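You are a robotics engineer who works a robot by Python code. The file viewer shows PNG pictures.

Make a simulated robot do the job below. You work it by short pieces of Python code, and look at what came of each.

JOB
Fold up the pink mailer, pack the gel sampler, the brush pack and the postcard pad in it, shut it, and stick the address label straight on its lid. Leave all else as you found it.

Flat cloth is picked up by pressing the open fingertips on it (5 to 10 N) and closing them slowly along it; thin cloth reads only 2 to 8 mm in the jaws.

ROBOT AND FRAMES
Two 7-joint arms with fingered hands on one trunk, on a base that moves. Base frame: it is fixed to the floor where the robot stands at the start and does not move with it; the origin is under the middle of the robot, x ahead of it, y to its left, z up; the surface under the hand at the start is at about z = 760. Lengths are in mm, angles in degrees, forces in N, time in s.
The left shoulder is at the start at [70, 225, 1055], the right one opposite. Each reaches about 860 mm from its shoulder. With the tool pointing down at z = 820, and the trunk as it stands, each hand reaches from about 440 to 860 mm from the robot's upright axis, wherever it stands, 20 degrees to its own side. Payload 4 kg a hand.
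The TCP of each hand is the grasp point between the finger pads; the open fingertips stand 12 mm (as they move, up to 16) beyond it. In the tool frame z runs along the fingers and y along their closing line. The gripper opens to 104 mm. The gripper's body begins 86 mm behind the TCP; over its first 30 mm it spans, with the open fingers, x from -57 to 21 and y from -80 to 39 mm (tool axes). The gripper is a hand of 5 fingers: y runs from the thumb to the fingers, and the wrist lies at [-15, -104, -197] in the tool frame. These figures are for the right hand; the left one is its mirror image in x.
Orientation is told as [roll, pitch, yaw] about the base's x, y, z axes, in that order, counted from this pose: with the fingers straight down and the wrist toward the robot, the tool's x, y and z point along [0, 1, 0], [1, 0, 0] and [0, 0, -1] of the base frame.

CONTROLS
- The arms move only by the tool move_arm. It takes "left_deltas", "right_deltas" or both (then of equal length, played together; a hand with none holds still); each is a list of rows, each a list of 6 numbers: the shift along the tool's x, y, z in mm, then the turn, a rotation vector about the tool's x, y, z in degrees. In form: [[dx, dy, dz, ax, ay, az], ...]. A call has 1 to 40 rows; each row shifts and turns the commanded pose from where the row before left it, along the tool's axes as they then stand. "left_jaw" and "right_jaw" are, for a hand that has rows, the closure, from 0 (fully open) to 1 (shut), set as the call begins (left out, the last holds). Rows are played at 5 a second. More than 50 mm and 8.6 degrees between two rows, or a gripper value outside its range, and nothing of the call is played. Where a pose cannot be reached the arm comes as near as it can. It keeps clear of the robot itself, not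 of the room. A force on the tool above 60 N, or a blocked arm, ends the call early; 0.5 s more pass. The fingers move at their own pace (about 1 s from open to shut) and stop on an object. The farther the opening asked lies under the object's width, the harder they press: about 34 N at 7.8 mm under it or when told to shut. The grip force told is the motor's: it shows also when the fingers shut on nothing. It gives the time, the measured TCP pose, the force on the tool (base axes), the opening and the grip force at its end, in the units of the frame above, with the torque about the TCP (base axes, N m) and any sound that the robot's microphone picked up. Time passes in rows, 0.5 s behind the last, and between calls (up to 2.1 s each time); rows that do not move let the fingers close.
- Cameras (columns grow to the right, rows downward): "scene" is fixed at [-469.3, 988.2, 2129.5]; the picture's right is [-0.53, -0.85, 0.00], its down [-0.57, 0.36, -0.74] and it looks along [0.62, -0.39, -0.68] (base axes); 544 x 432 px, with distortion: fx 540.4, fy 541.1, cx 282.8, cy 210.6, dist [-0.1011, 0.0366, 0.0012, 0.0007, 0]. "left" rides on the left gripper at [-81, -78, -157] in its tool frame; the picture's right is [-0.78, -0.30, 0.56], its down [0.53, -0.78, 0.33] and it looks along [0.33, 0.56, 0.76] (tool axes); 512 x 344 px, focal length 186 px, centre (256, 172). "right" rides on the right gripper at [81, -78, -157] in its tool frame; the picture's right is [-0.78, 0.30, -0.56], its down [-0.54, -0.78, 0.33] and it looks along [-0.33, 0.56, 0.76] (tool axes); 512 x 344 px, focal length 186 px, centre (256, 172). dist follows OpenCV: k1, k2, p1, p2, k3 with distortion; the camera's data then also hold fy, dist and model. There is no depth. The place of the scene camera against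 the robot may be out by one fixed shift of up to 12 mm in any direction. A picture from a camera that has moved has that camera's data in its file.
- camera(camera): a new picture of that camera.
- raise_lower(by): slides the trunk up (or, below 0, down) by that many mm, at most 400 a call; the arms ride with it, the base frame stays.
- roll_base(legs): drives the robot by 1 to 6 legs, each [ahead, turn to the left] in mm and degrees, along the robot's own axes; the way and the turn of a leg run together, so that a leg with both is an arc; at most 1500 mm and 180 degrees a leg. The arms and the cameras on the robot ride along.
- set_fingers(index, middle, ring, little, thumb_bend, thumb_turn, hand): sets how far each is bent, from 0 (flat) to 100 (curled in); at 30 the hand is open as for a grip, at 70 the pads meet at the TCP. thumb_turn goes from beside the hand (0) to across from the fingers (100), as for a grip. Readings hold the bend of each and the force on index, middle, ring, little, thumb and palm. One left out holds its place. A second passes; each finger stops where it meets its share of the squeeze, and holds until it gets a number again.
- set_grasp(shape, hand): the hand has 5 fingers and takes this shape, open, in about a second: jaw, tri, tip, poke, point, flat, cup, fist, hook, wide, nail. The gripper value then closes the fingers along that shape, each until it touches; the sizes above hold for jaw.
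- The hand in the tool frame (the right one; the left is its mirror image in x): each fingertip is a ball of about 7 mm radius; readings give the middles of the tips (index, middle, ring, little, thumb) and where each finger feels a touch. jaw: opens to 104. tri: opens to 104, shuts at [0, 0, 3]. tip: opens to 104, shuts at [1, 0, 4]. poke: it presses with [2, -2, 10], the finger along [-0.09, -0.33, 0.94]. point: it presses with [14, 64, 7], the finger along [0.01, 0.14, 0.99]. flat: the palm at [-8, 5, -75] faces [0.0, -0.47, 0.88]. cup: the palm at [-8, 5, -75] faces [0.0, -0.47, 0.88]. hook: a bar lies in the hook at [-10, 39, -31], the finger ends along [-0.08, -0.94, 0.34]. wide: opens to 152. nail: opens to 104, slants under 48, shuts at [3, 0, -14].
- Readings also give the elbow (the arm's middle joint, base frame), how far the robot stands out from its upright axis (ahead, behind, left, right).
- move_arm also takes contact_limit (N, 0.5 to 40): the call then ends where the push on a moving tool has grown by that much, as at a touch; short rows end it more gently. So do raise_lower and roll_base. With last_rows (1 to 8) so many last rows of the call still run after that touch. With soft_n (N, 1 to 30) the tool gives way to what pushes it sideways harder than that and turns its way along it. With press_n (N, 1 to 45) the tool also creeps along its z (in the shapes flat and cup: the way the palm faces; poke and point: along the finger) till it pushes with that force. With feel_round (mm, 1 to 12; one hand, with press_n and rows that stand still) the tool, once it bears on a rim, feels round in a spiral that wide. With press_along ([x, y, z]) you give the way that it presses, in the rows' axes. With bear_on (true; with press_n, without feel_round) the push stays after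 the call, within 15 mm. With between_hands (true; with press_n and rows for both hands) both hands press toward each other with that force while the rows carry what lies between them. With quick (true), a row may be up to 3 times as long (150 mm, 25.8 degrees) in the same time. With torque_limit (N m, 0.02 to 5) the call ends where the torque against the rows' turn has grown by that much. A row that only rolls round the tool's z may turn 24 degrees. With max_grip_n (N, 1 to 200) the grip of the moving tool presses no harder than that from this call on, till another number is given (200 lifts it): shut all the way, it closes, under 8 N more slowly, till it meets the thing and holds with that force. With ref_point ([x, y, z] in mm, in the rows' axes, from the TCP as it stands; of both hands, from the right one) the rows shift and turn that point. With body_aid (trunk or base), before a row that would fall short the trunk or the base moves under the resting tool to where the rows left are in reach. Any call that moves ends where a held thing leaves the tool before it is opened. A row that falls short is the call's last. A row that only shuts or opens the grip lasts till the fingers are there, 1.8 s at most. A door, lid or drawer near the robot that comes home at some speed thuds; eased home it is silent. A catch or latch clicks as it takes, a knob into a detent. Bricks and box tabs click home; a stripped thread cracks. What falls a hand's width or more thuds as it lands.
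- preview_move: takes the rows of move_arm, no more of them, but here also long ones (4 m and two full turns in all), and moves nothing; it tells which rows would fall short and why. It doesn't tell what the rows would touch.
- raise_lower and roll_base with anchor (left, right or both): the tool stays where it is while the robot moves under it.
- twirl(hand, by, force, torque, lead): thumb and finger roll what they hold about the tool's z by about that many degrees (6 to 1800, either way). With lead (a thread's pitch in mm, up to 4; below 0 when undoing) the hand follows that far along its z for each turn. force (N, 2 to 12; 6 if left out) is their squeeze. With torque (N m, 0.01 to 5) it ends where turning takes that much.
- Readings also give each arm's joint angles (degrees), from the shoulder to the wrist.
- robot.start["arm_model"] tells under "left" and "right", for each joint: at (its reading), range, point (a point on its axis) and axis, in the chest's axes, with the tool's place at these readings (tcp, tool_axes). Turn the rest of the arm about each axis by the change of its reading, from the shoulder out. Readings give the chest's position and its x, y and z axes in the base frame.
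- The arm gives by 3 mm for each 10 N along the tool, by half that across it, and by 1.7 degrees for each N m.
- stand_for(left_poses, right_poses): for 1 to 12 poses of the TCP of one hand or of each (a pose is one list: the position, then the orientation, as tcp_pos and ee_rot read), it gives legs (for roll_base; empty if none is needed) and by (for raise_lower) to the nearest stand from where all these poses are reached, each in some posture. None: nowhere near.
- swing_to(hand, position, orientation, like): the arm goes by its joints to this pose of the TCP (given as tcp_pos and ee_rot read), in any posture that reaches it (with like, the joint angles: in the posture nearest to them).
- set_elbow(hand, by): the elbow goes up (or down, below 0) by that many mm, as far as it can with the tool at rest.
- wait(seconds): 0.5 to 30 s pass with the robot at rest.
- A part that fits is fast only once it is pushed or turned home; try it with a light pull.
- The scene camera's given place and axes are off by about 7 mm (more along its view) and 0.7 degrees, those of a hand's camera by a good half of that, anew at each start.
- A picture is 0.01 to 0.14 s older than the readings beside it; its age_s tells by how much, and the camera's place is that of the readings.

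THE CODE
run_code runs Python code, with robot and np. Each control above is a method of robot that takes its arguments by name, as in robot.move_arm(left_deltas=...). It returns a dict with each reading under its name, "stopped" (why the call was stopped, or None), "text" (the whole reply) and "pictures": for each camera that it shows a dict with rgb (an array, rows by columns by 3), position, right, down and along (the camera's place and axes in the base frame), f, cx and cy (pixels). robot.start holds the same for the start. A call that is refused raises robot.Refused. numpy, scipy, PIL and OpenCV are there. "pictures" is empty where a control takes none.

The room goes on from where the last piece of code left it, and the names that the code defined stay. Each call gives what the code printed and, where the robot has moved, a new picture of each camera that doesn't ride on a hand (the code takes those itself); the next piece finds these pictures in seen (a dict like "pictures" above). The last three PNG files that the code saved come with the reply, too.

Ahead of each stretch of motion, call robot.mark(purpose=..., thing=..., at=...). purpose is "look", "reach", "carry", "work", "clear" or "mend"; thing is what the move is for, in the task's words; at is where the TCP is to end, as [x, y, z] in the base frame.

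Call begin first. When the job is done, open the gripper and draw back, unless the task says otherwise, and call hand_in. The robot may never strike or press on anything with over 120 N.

Request:
begin()

```text
The code runs in /workdir/runs/start0.
time: 0.0
left_tcp_pos: [431.3, 429.3, 1010.6]
left_ee_rot: [0.0, -0.1, 0.0]
left_contact_force: [-0.2, 0.1, -0.6]
left_wrist_torque: [-0.01, -0.01, 0.01]
left_width: 103.7
left_grasp_force: 0.1
left_shape: jaw
left_bend: [30.0, 30.0, 30.0, 30.0, 30.0, 97.0]
left_finger forces: [0.0, 0.1, 0.0, 0.0, 0.1, 0.0]
left_fingertips: [[-6.4, 58.1, 3.2], [10.9, 59.0, 3.7], [28.8, 59.6, -0.3], [42.8, 56.3, -18.6], [0.9, -58.9, 1.9]]
left_joint angles: [18.8, 82.1, 17.5, 116.5, 82.9, -92.5, 23.9]
left_elbow: [99.0, 554.0, 1025.7]
right_tcp_pos: [612.8, -37.2, 1014.8]
right_ee_rot: [-0.1, -0.1, 0.0]
right_contact_force: [-0.6, 0.1, -0.2]
right_wrist_torque: [0.0, 0.0, 0.01]
right_width: 103.5
right_grasp_force: 0.1
right_shape: jaw
right_bend: [30.0, 30.0, 30.0, 30.0, 30.0, 97.0]
right_finger forces: [0.0, 0.0, 0.1, 0.0, 0.0, 0.0]
right_fingertips: [[5.7, 58.4, 2.6], [-10.6, 59.0, 4.5], [-28.1, 58.3, -0.5], [-42.9, 56.9, -19.2], [0.3, -58.6, 2.0]]
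right_joint angles: [96.5, 18.9, -70.9, 85.6, -119.4, 95.1, -119.5]
right_elbow: [386.3, -314.1, 1096.0]
trunk travel left (down, up): [-550.0, 390.0]
robot x, y, heading: [-0.1, -0.4, 0.1]
stands out: [689.0, 270.0, 622.0, 388.0]
chest position: [0.1, 0.6, 1055.4]
chest axes: [[1.0, 0.0, -0.0002], [0.0, 1.0, -0.0002], [0.0002, 0.0002, 1.0]]
at 0 s; pictures: scene
```

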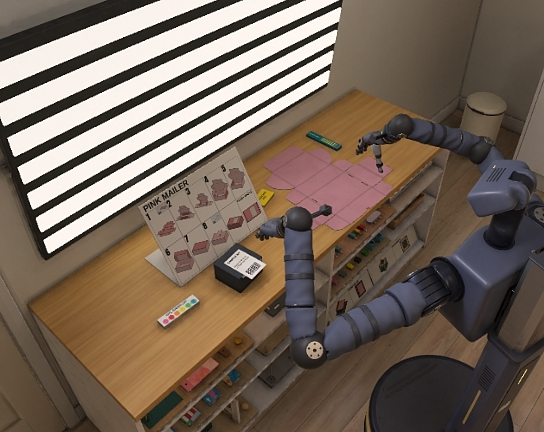

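```python
import numpy as np, cv2, os
from PIL import Image
print(os.getcwd())
print(robot.start.keys())
def save(p,name,scale=2,crop=None):
    a=p['rgb']
    if crop: a=a[crop[1]:crop[3],crop[0]:crop[2]]
    im=Image.fromarray(a.astype(np.uint8)); im=im.resize((int(im.width*scale),int(im.height*scale)),Image.LANCZOS); im.save(name)
P={}
for c in ['scene','left','right']:
    r=robot.camera(camera=c)
    P[c]=r['pictures'][c]
    print(c,{k:v for k,v in P[c].items() if k!='rgb'})
save(P['scene'],'s.png',4,(120,100,420,340))
save(P['left'],'l.png',2.5)
save(P['right'],'r.png',2.5)
print(robot.start['arm_model'])
```

```text
/workdir/runs/start0
dict_keys(['stopped', 'text', 'time', 'left_tcp_pos', 'left_ee_rot', 'left_contact_force', 'left_wrist_torque', 'left_width', 'left_grasp_force', 'left_shape', 'left_bend', 'left_finger forces', 'left_fingertips', 'left_joint angles', 'left_elbow', 'right_tcp_pos', 'right_ee_rot', 'right_contact_force', 'right_wrist_torque', 'right_width', 'right_grasp_force', 'right_shape', 'right_bend', 'right_finger forces', 'right_fingertips', 'right_joint angles', 'right_elbow', 'trunk travel left (down, up)', 'robot x, y, heading', 'stands out', 'chest position', 'chest axes', 'pictures', 'arm_model'])
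scene {'position': array([-469.3,  988.2, 2129.5]), 'right': array([-0.5333, -0.8459,  0.    ]), 'down': array([-0.5718,  0.3605, -0.737 ]), 'along': array([ 0.6234, -0.3931, -0.6759]), 'f': 540.4, 'cx': 282.8, 'cy': 210.6, 'fy': 541.1, 'dist': array([-0.1011,  0.0366,  0.0012,  0.0007,  0.    ]), 'model': 'radial', 'age_s': 0.079}
left {'position': array([ 353.3,  347.3, 1169.6]), 'right': array([-0.2951, -0.7767, -0.5565]), 'down': array([-0.7775,  0.5337, -0.3328]), 'along': array([ 0.5555,  0.3344, -0.7613]), 'f': 186.2, 'cx': 256.0, 'cy': 172.0, 'age_s': 0.043}
right {'position': array([ 534.8,   42.9, 1172.4]), 'right': array([ 0.297 , -0.7759,  0.5566]), 'down': array([-0.7774, -0.535 , -0.3309]), 'along': array([ 0.5545, -0.3345, -0.762 ]), 'f': 186.2, 'cx': 256.0, 'cy': 172.0, 'age_s': 0.047}
{'left': {'at': [18.76, 82.1, 17.5, 116.53, 82.89, -92.54, 23.94], 'range': [[-66.0, 170.0], [-23.0, 147.0], [-147.0, 147.0], [2.0, 144.0], [-164.0, 164.0], [-115.0, 115.0], [-172.0, 172.0]], 'point': [[69.8, 154.8, 0.1], [69.8, 224.8, 0.1], [74.2, 322.9, -12.8], [100.6, 552.5, -31.0], [178.2, 530.4, 30.0], [326.3, 444.9, 153.3], [359.4, 444.9, 109.4]], 'axis': [[0.0, -1.0, -0.0002], [0.9468, -0.0001, 0.3218], [-0.0442, -0.9905, 0.13], [0.5888, -0.131, -0.7976], [-0.7024, 0.4055, -0.585], [-0.324, -0.9139, -0.2444], [-0.602, -0.0001, 0.7985]], 'slides': [False, False, False, False, False, False, False], 'tcp': [430.8, 429.9, -43.9], 'tool_axes': [[0.0, 1.0, 0.0001], [1.0, 0.0, 0.0002], [0.0002, 0.0001, -1.0]]}, 'right': {'at': [96.46, 18.87, -70.9, 85.62, -119.41, 95.13, -119.51], 'range': [[-66.0, 170.0], [-23.0, 147.0], [-147.0, 147.0], [2.0, 144.0], [-164.0, 164.0], [-115.0, 115.0], [-172.0, 172.0]], 'point': [[69.8, -155.2, 0.1], [69.8, -225.2, 0.0], [162.9, -257.2, 10.6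], [385.4, -314.0, 42.4], [437.3, -235.8, 80.4], [508.5, -53.1, 157.7], [541.6, -53.1, 113.8]], 'axis': [[0.0, -1.0, -0.0002], [0.1126, 0.0002, -0.9936], [0.9402, -0.3234, 0.1065], [-0.2116, -0.3099, 0.9269], [0.3378, 0.8668, 0.3669], [-0.6951, 0.4925, -0.5237], [0.6019, 0.0003, -0.7986]], 'slides': [False, False, False, False, False, False, False], 'tcp': [613.0, -38.1, -39.5], 'tool_axes': [[-0.0002, 1.0, 0.0002], [1.0, 0.0002, 0.0001], [0.0001, 0.0002, -1.0]]}}
at 0 s; pictures: s.png, l.png, r.png
```

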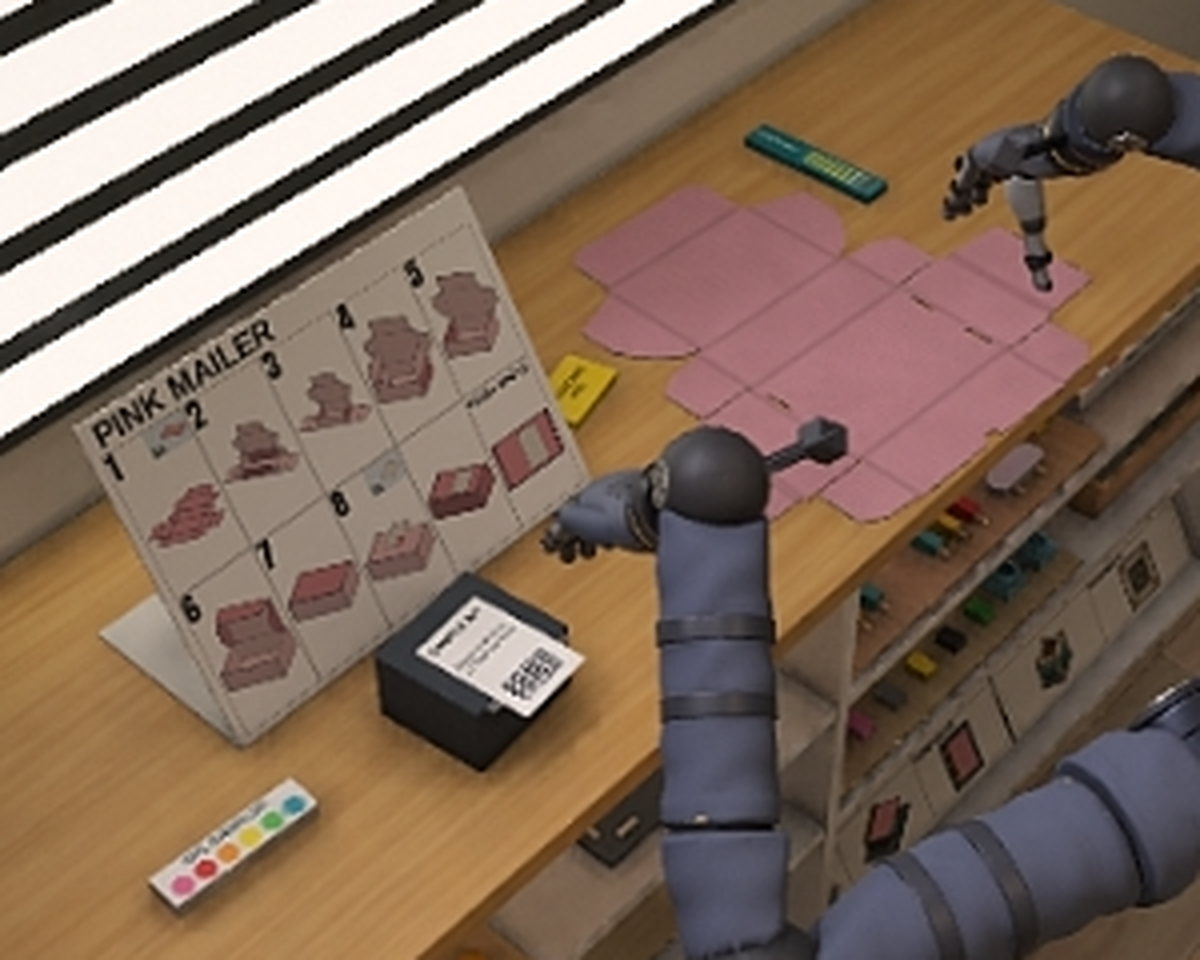

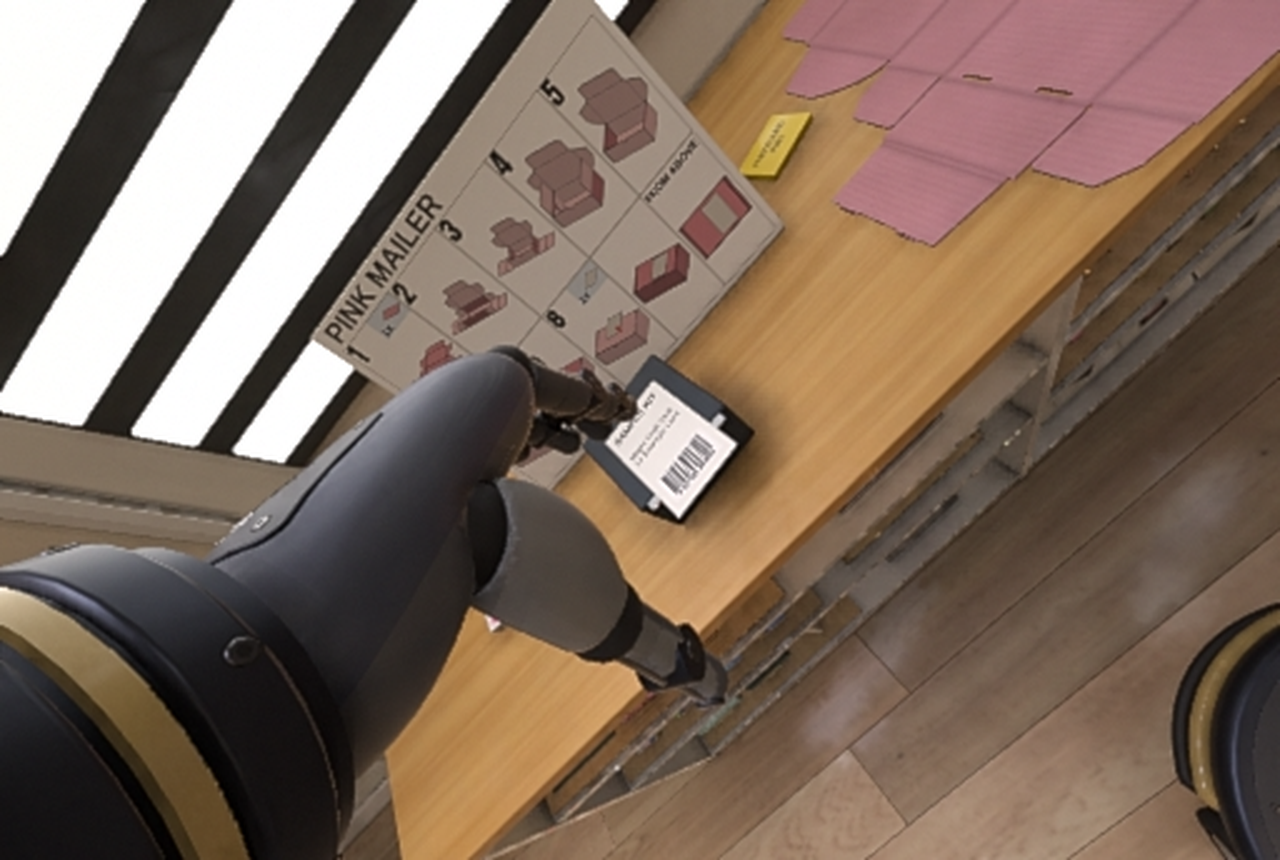

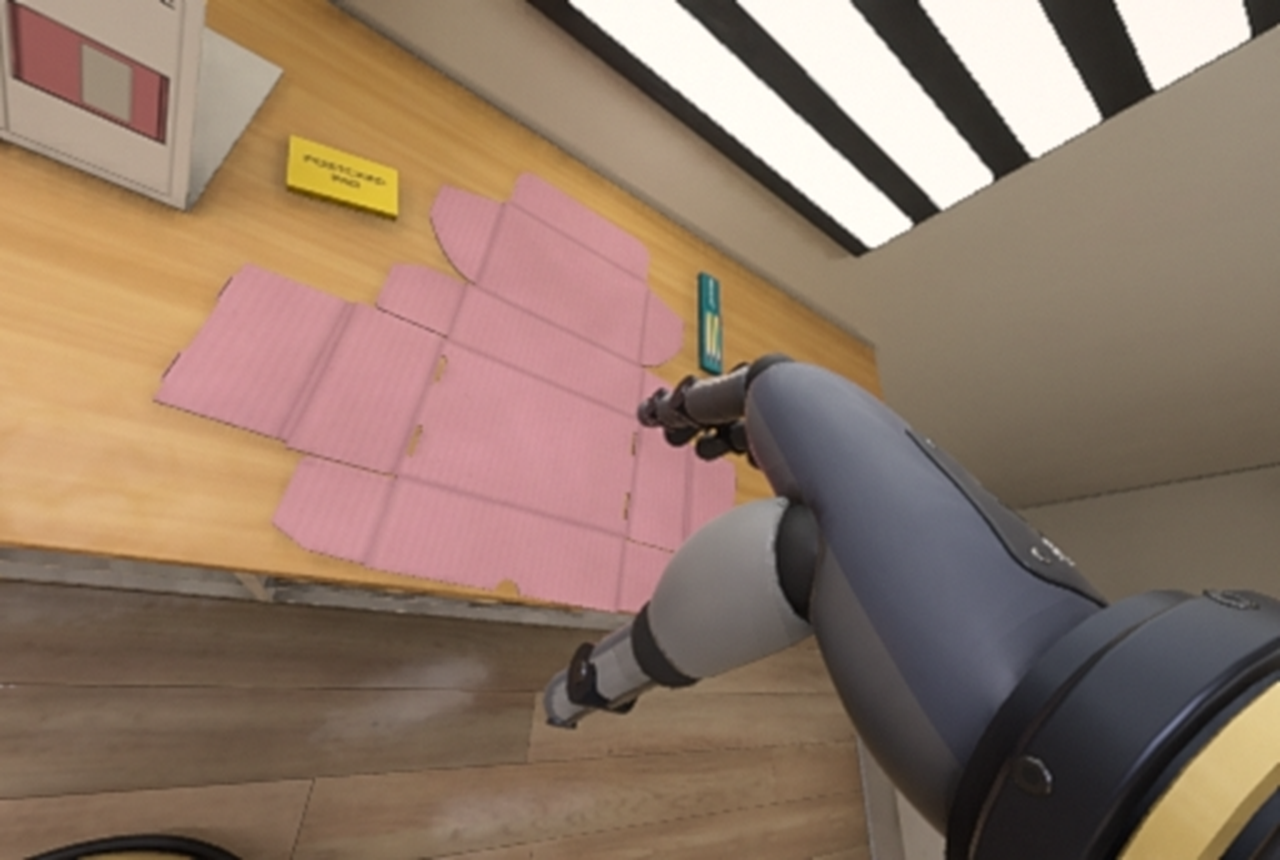

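```python
def grab(c,n=6):
    ps=[robot.camera(camera=c)['pictures'][c] for _ in range(n)]
    p=dict(ps[-1]); p['rgb']=np.mean([q['rgb'].astype(float) for q in ps],0); return p
def proj(p,X):
    X=np.asarray(X,float); d=X-p['position']
    x=d@p['right']; y=d@p['down']; z=d@p['along']
    x=x/z;y=y/z
    if 'dist' in p:
        k1,k2,p1,p2,k3=p['dist']; r2=x*x+y*y; f=1+k1*r2+k2*r2**2+k3*r2**3
        x,y=x*f+2*p1*x*y+p2*(r2+2*x*x), y*f+p1*(r2+2*y*y)+2*p2*x*y
    return np.stack([p['cx']+p['f']*x,p['cy']+p.get('fy',p['f'])*y],-1)
def ray(p,u,v):
    x=(u-p['cx'])/p['f']; y=(v-p['cy'])/p.get('fy',p['f'])
    if 'dist' in p:
        K=np.array([[p['f'],0,p['cx']],[0,p['fy'],p['cy']],[0,0,1]])
        x,y=cv2.undistortPoints(np.array([[[u,v]]],float),K,np.array(p['dist']))[0,0]
    d=x*p['right']+y*p['down']+p['along']; return d/np.linalg.norm(d)
def hit(p,u,v,z):
    d=ray(p,u,v); return p['position']+d*(z-p['position'][2])/d[2]
def tri(obs):
    A=np.zeros((3,3));b=np.zeros(3)
    for p,u,v in obs:
        d=ray(p,u,v);M=np.eye(3)-np.outer(d,d);A+=M;b+=M@p['position']
    X=np.linalg.solve(A,b)
    return X,[np.round(proj(p,X)-[u,v],1) for p,u,v in obs]
def topview(p,name,z=760,xr=(350,1000),yr=(-400,400),s=1.5,grid=50):
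    xs=np.arange(xr[1],xr[0],-1/s); ys=np.arange(yr[1],yr[0],-1/s)
    Y,X=np.meshgrid(ys,xs); W=np.stack([X,Y,np.full_like(X,z)],-1)
    uv=proj(p,W).astype(np.float32)
    im=cv2.remap(p['rgb'].astype(np.float32),uv[...,0],uv[...,1],cv2.INTER_CUBIC).clip(0,255).astype(np.uint8)
    im[((W-p['position'])@p['along'])<=0]=0
    im=np.ascontiguousarray(im)
    if grid:
        for x in range(int(np.ceil(xr[0]/grid)*grid),int(xr[1]),grid):
            r=int(round((xr[1]-x)*s)); cv2.putText(im,str(x),(2,r-2),0,0.4,(0,0,255),1)
            for y in range(int(np.ceil(yr[0]/grid)*grid),int(yr[1]),grid):
                c=int(round((yr[1]-y)*s)); cv2.drawMarker(im,(c,r),(0,0,255),cv2.MARKER_CROSS,7,1)
        for y in range(int(np.ceil(yr[0]/grid)*grid),int(yr[1]),grid):
            c=int(round((yr[1]-y)*s)); cv2.putText(im,str(y),(c-12,12),0,0.4,(0,0,255),1)
    if name: Image.fromarray(im).save(name)
    return im
P0={c:grab(c,8) for c in ['scene','left','right']}
topview(P0['scene'],'a.png',xr=(400,1100),yr=(-400,450))
topview(P0['right'],'b.png',xr=(400,1100),yr=(-400,450))
topview(P0['left'],'c.png',xr=(400,1100),yr=(-150,700))
```

```text
at 0 s; pictures: a.png, b.png, c.png
```

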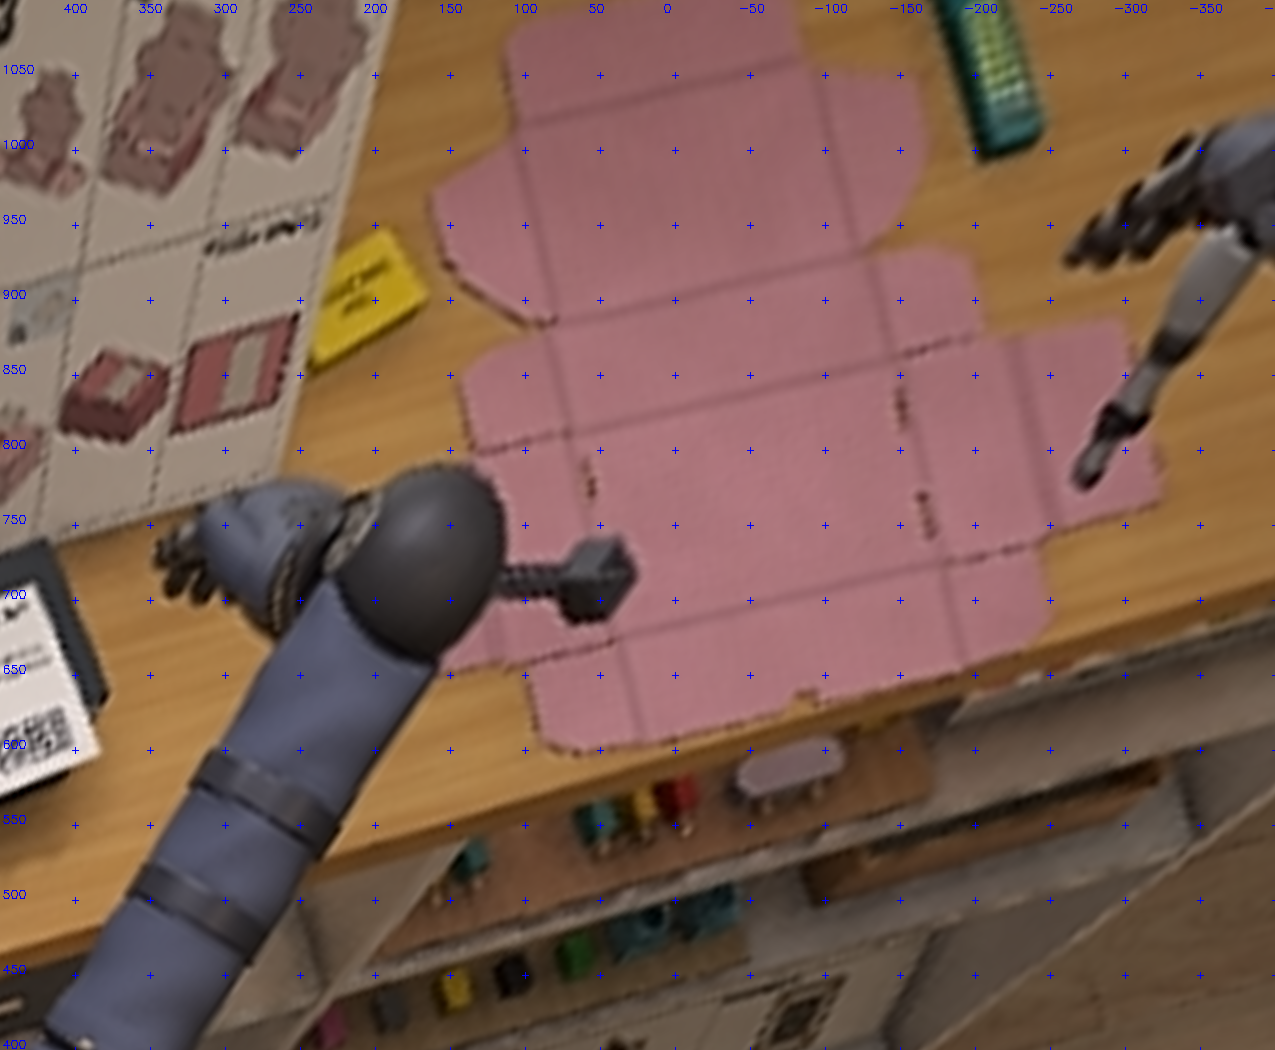

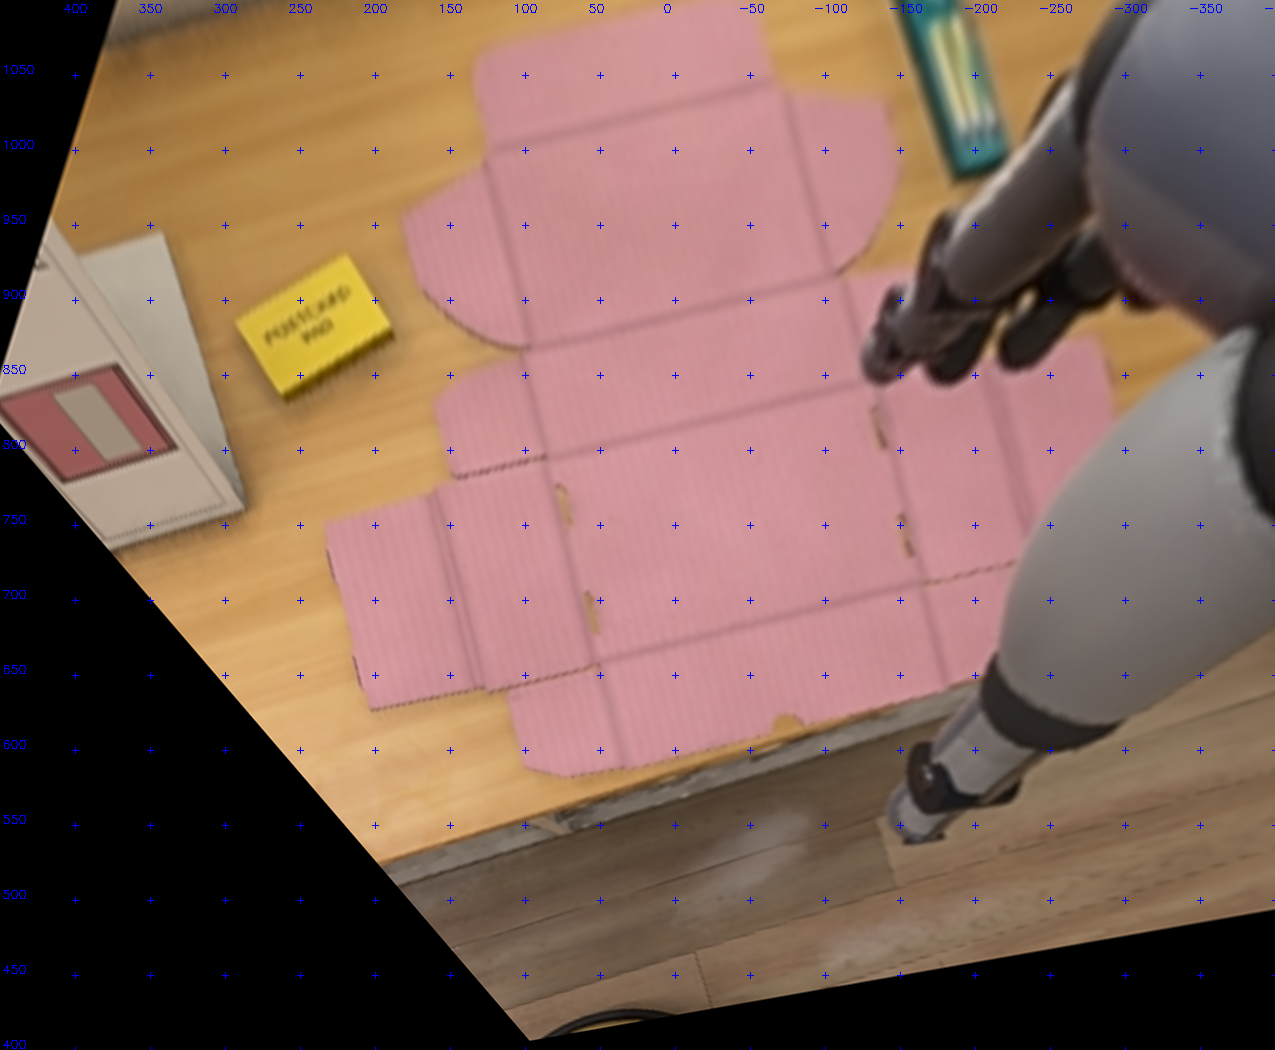

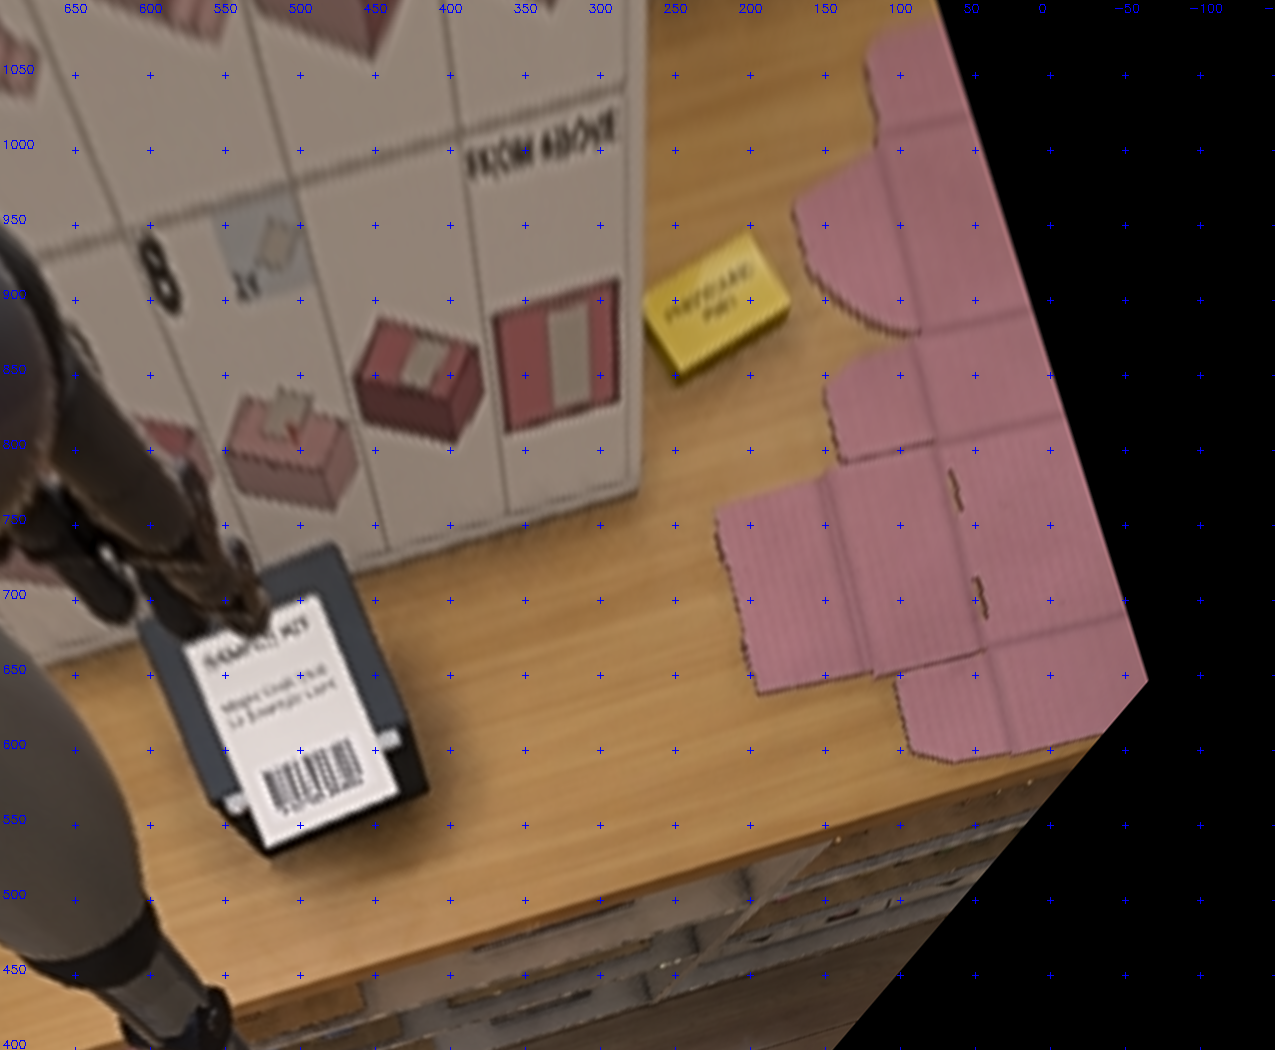

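```python
def warp(p,pts,name,W=1500,H=1000):
    M=cv2.getPerspectiveTransform(np.float32([[0,0],[W,0],[W,H],[0,H]]),np.float32(pts))
    im=cv2.warpPerspective(p['rgb'].astype(np.float32),M,(W,H),flags=cv2.INTER_LANCZOS4|cv2.WARP_INVERSE_MAP)
    im=(im*1.4).clip(0,255).astype(np.uint8); Image.fromarray(im).save(name)
sc=np.array([[75,425],[460,187],[592,480],[240,745]])/4+[120,100]
warp(P0['scene'],sc,'a.png')
l=np.array([[312,335],[565,-30],[785,228],[520,530]])/2.5
warp(P0['left'],l,'b.png')
save(P0['left'],'c.png',8,(140,10,320,160))
```

```text
at 0 s; pictures: a.png, b.png, c.png
```

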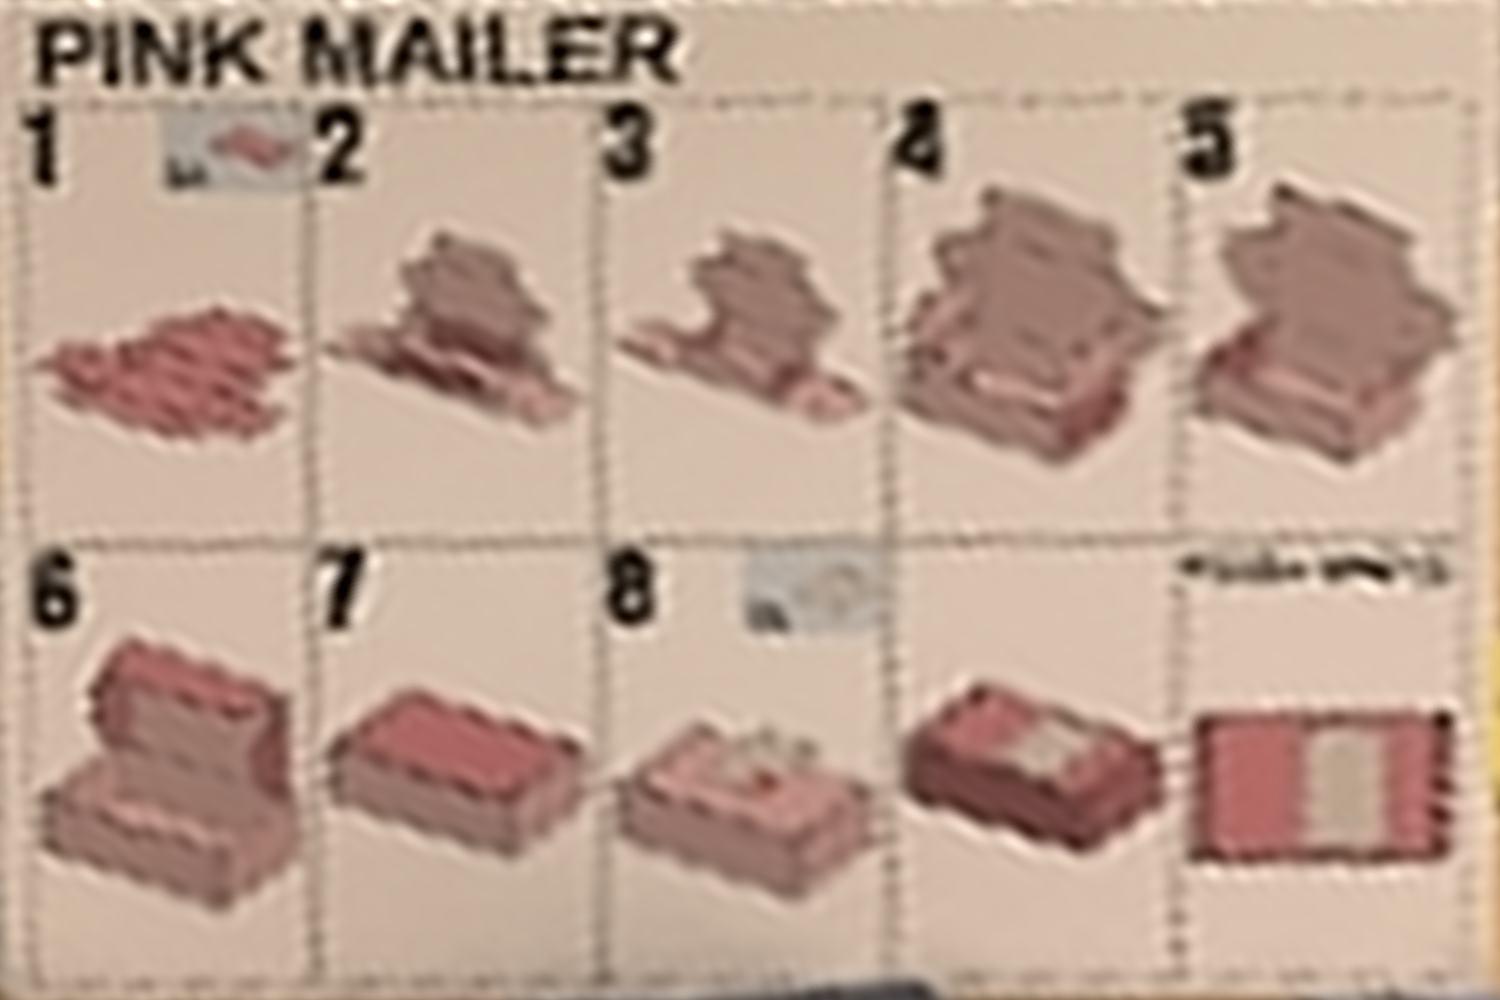

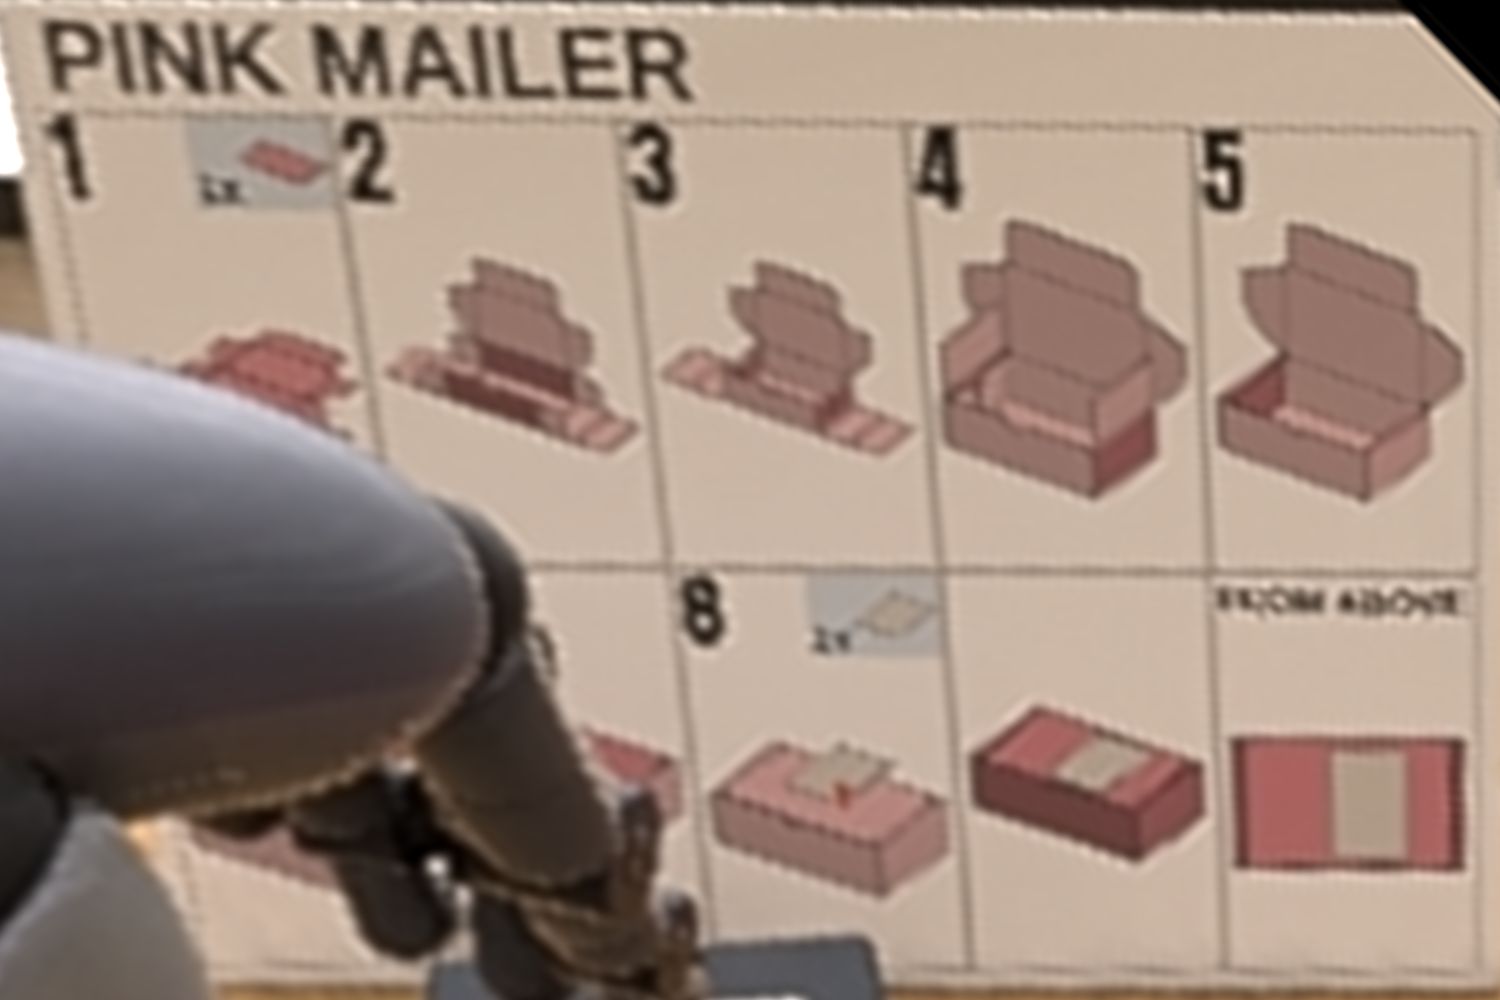

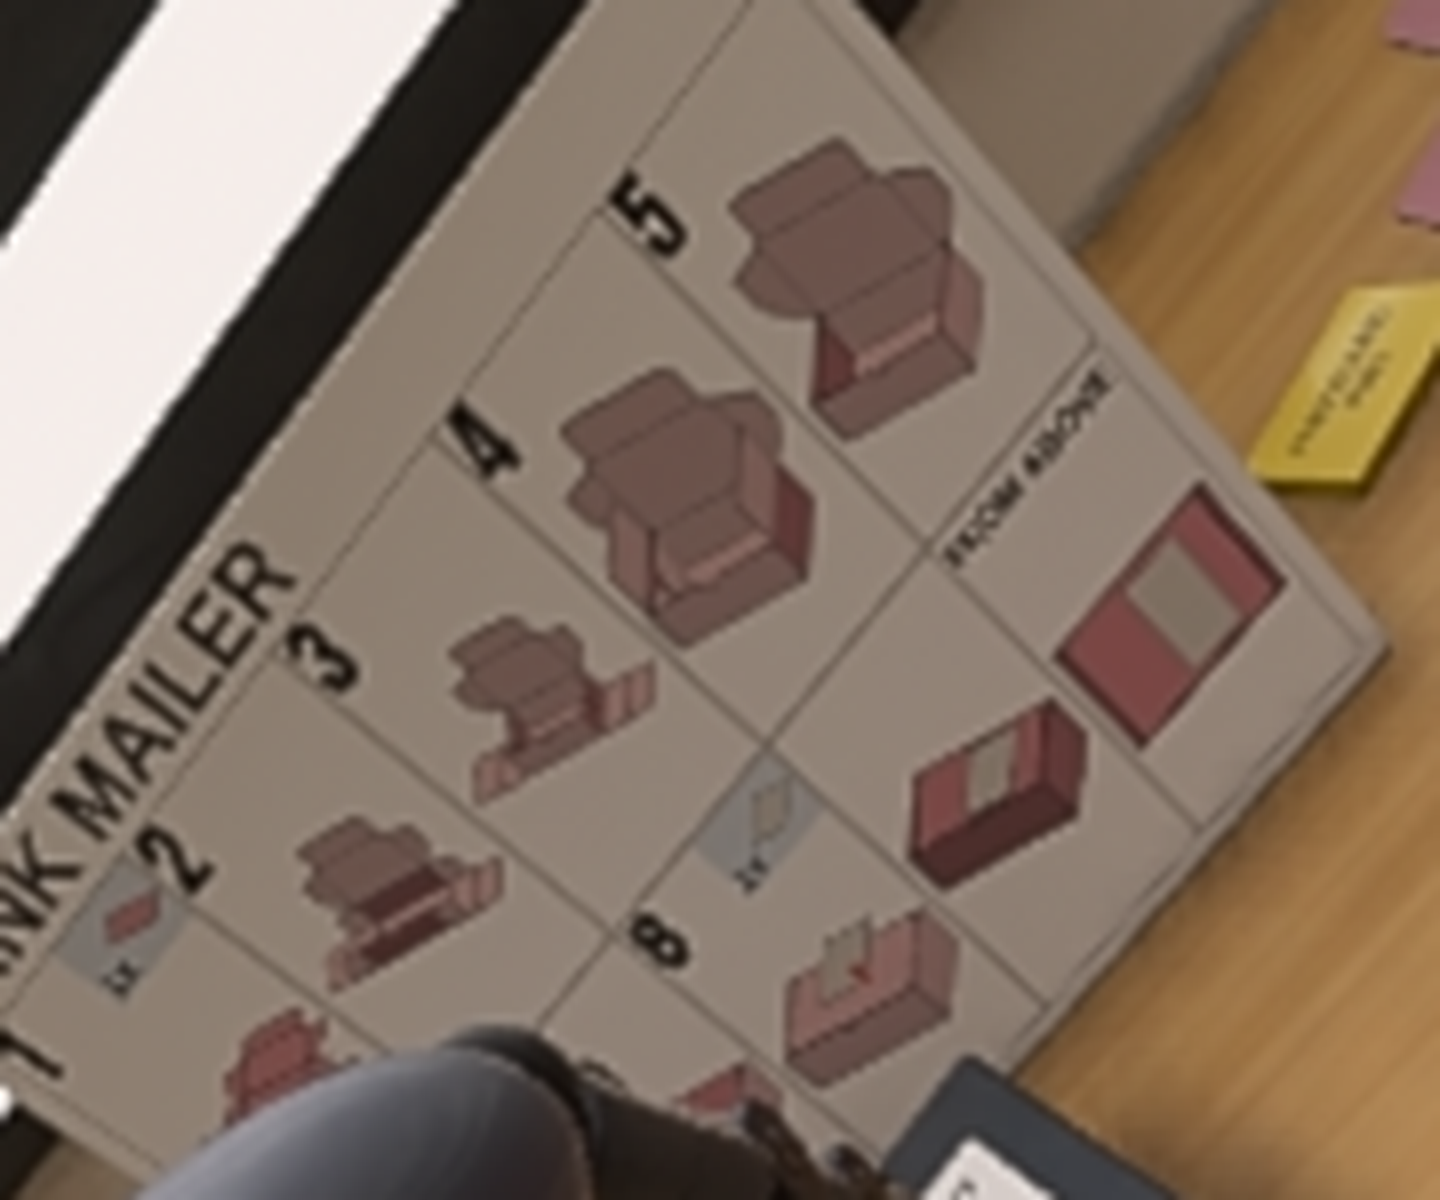

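```python
def tv2uv(p,c,r,xr,yr,s=1.5,z=760):
    return proj(p,np.array([xr[1]-r/s,yr[1]-c/s,z]))
A=((400,1100),(-400,450)); C=((400,1100),(-150,700))
pts={'FL':((618,638),(598,664),(984,650)),'BL':((570,432),(546,457),(936,441)),'LidBL':((555,320),(528,346),(921,333)),'LidFL':((516,135),(486,160),(876,142)),'padTop':((385,228),(346,253),(748,233))}
for k,(s_,r_,l_) in pts.items():
    o=[(P0['scene'],*tv2uv(P0['scene'],*s_,*A)),(P0['right'],*tv2uv(P0['right'],*r_,*A)),(P0['left'],*tv2uv(P0['left'],*l_,*C))]
    print(k,tri(o),tri(o[1:]))
save(P0['left'],'a.png',7,(300,0,512,115))
save(P0['right'],'b.png',7,(50,55,260,245))
save(P0['right'],'c.png',7,(200,120,360,300))
```

```text
FL (array([655.00055176,  52.77636301, 777.45663065]), [array([0.2, 1.1]), array([-0. , -1.7]), array([ 1.6, -1.9])]) (array([655.63670835,  52.09523446, 771.7771519 ]), [array([ 0.1, -1. ]), array([1.2, 0.2])])
BL (array([787.91817191,  85.35166739, 778.4670618 ]), [array([0.4, 1.3]), array([ 0.5, -1.6]), array([ 0.6, -1.3])]) (array([788.03140234,  85.32307966, 774.35938154]), [array([ 0.1, -0.7]), array([0.6, 0.2])])
LidBL (array([858.93650564,  95.8484022 , 778.69537555]), [array([0.6, 1.6]), array([ 0.8, -1.2]), array([-0.3, -1.2])]) (array([857.0574139 ,  96.10452904, 775.86084649]), [array([ 0. , -0.2]), array([0.1, 0.1])])
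LidFL (array([981.18531551, 122.89870079, 777.55775035]), [array([0.1, 1.8]), array([ 1.1, -1.4]), array([ 0.3, -1.2])]) (array([980.07349404, 124.02189512, 774.08889151]), [array([ 0.1, -0.6]), array([0.4, 0.3])])
padTop (array([913.89710545, 209.76693048, 784.13096974]), [array([0.7, 1.5]), array([ 1.1, -1.3]), array([-0.6, -0.6])]) (array([909.50205834, 209.68447942, 783.65560674]), [array([ 0. , -0.3]), array([0.2, 0.1])])
at 0 s; pictures: a.png, b.png, c.png
```

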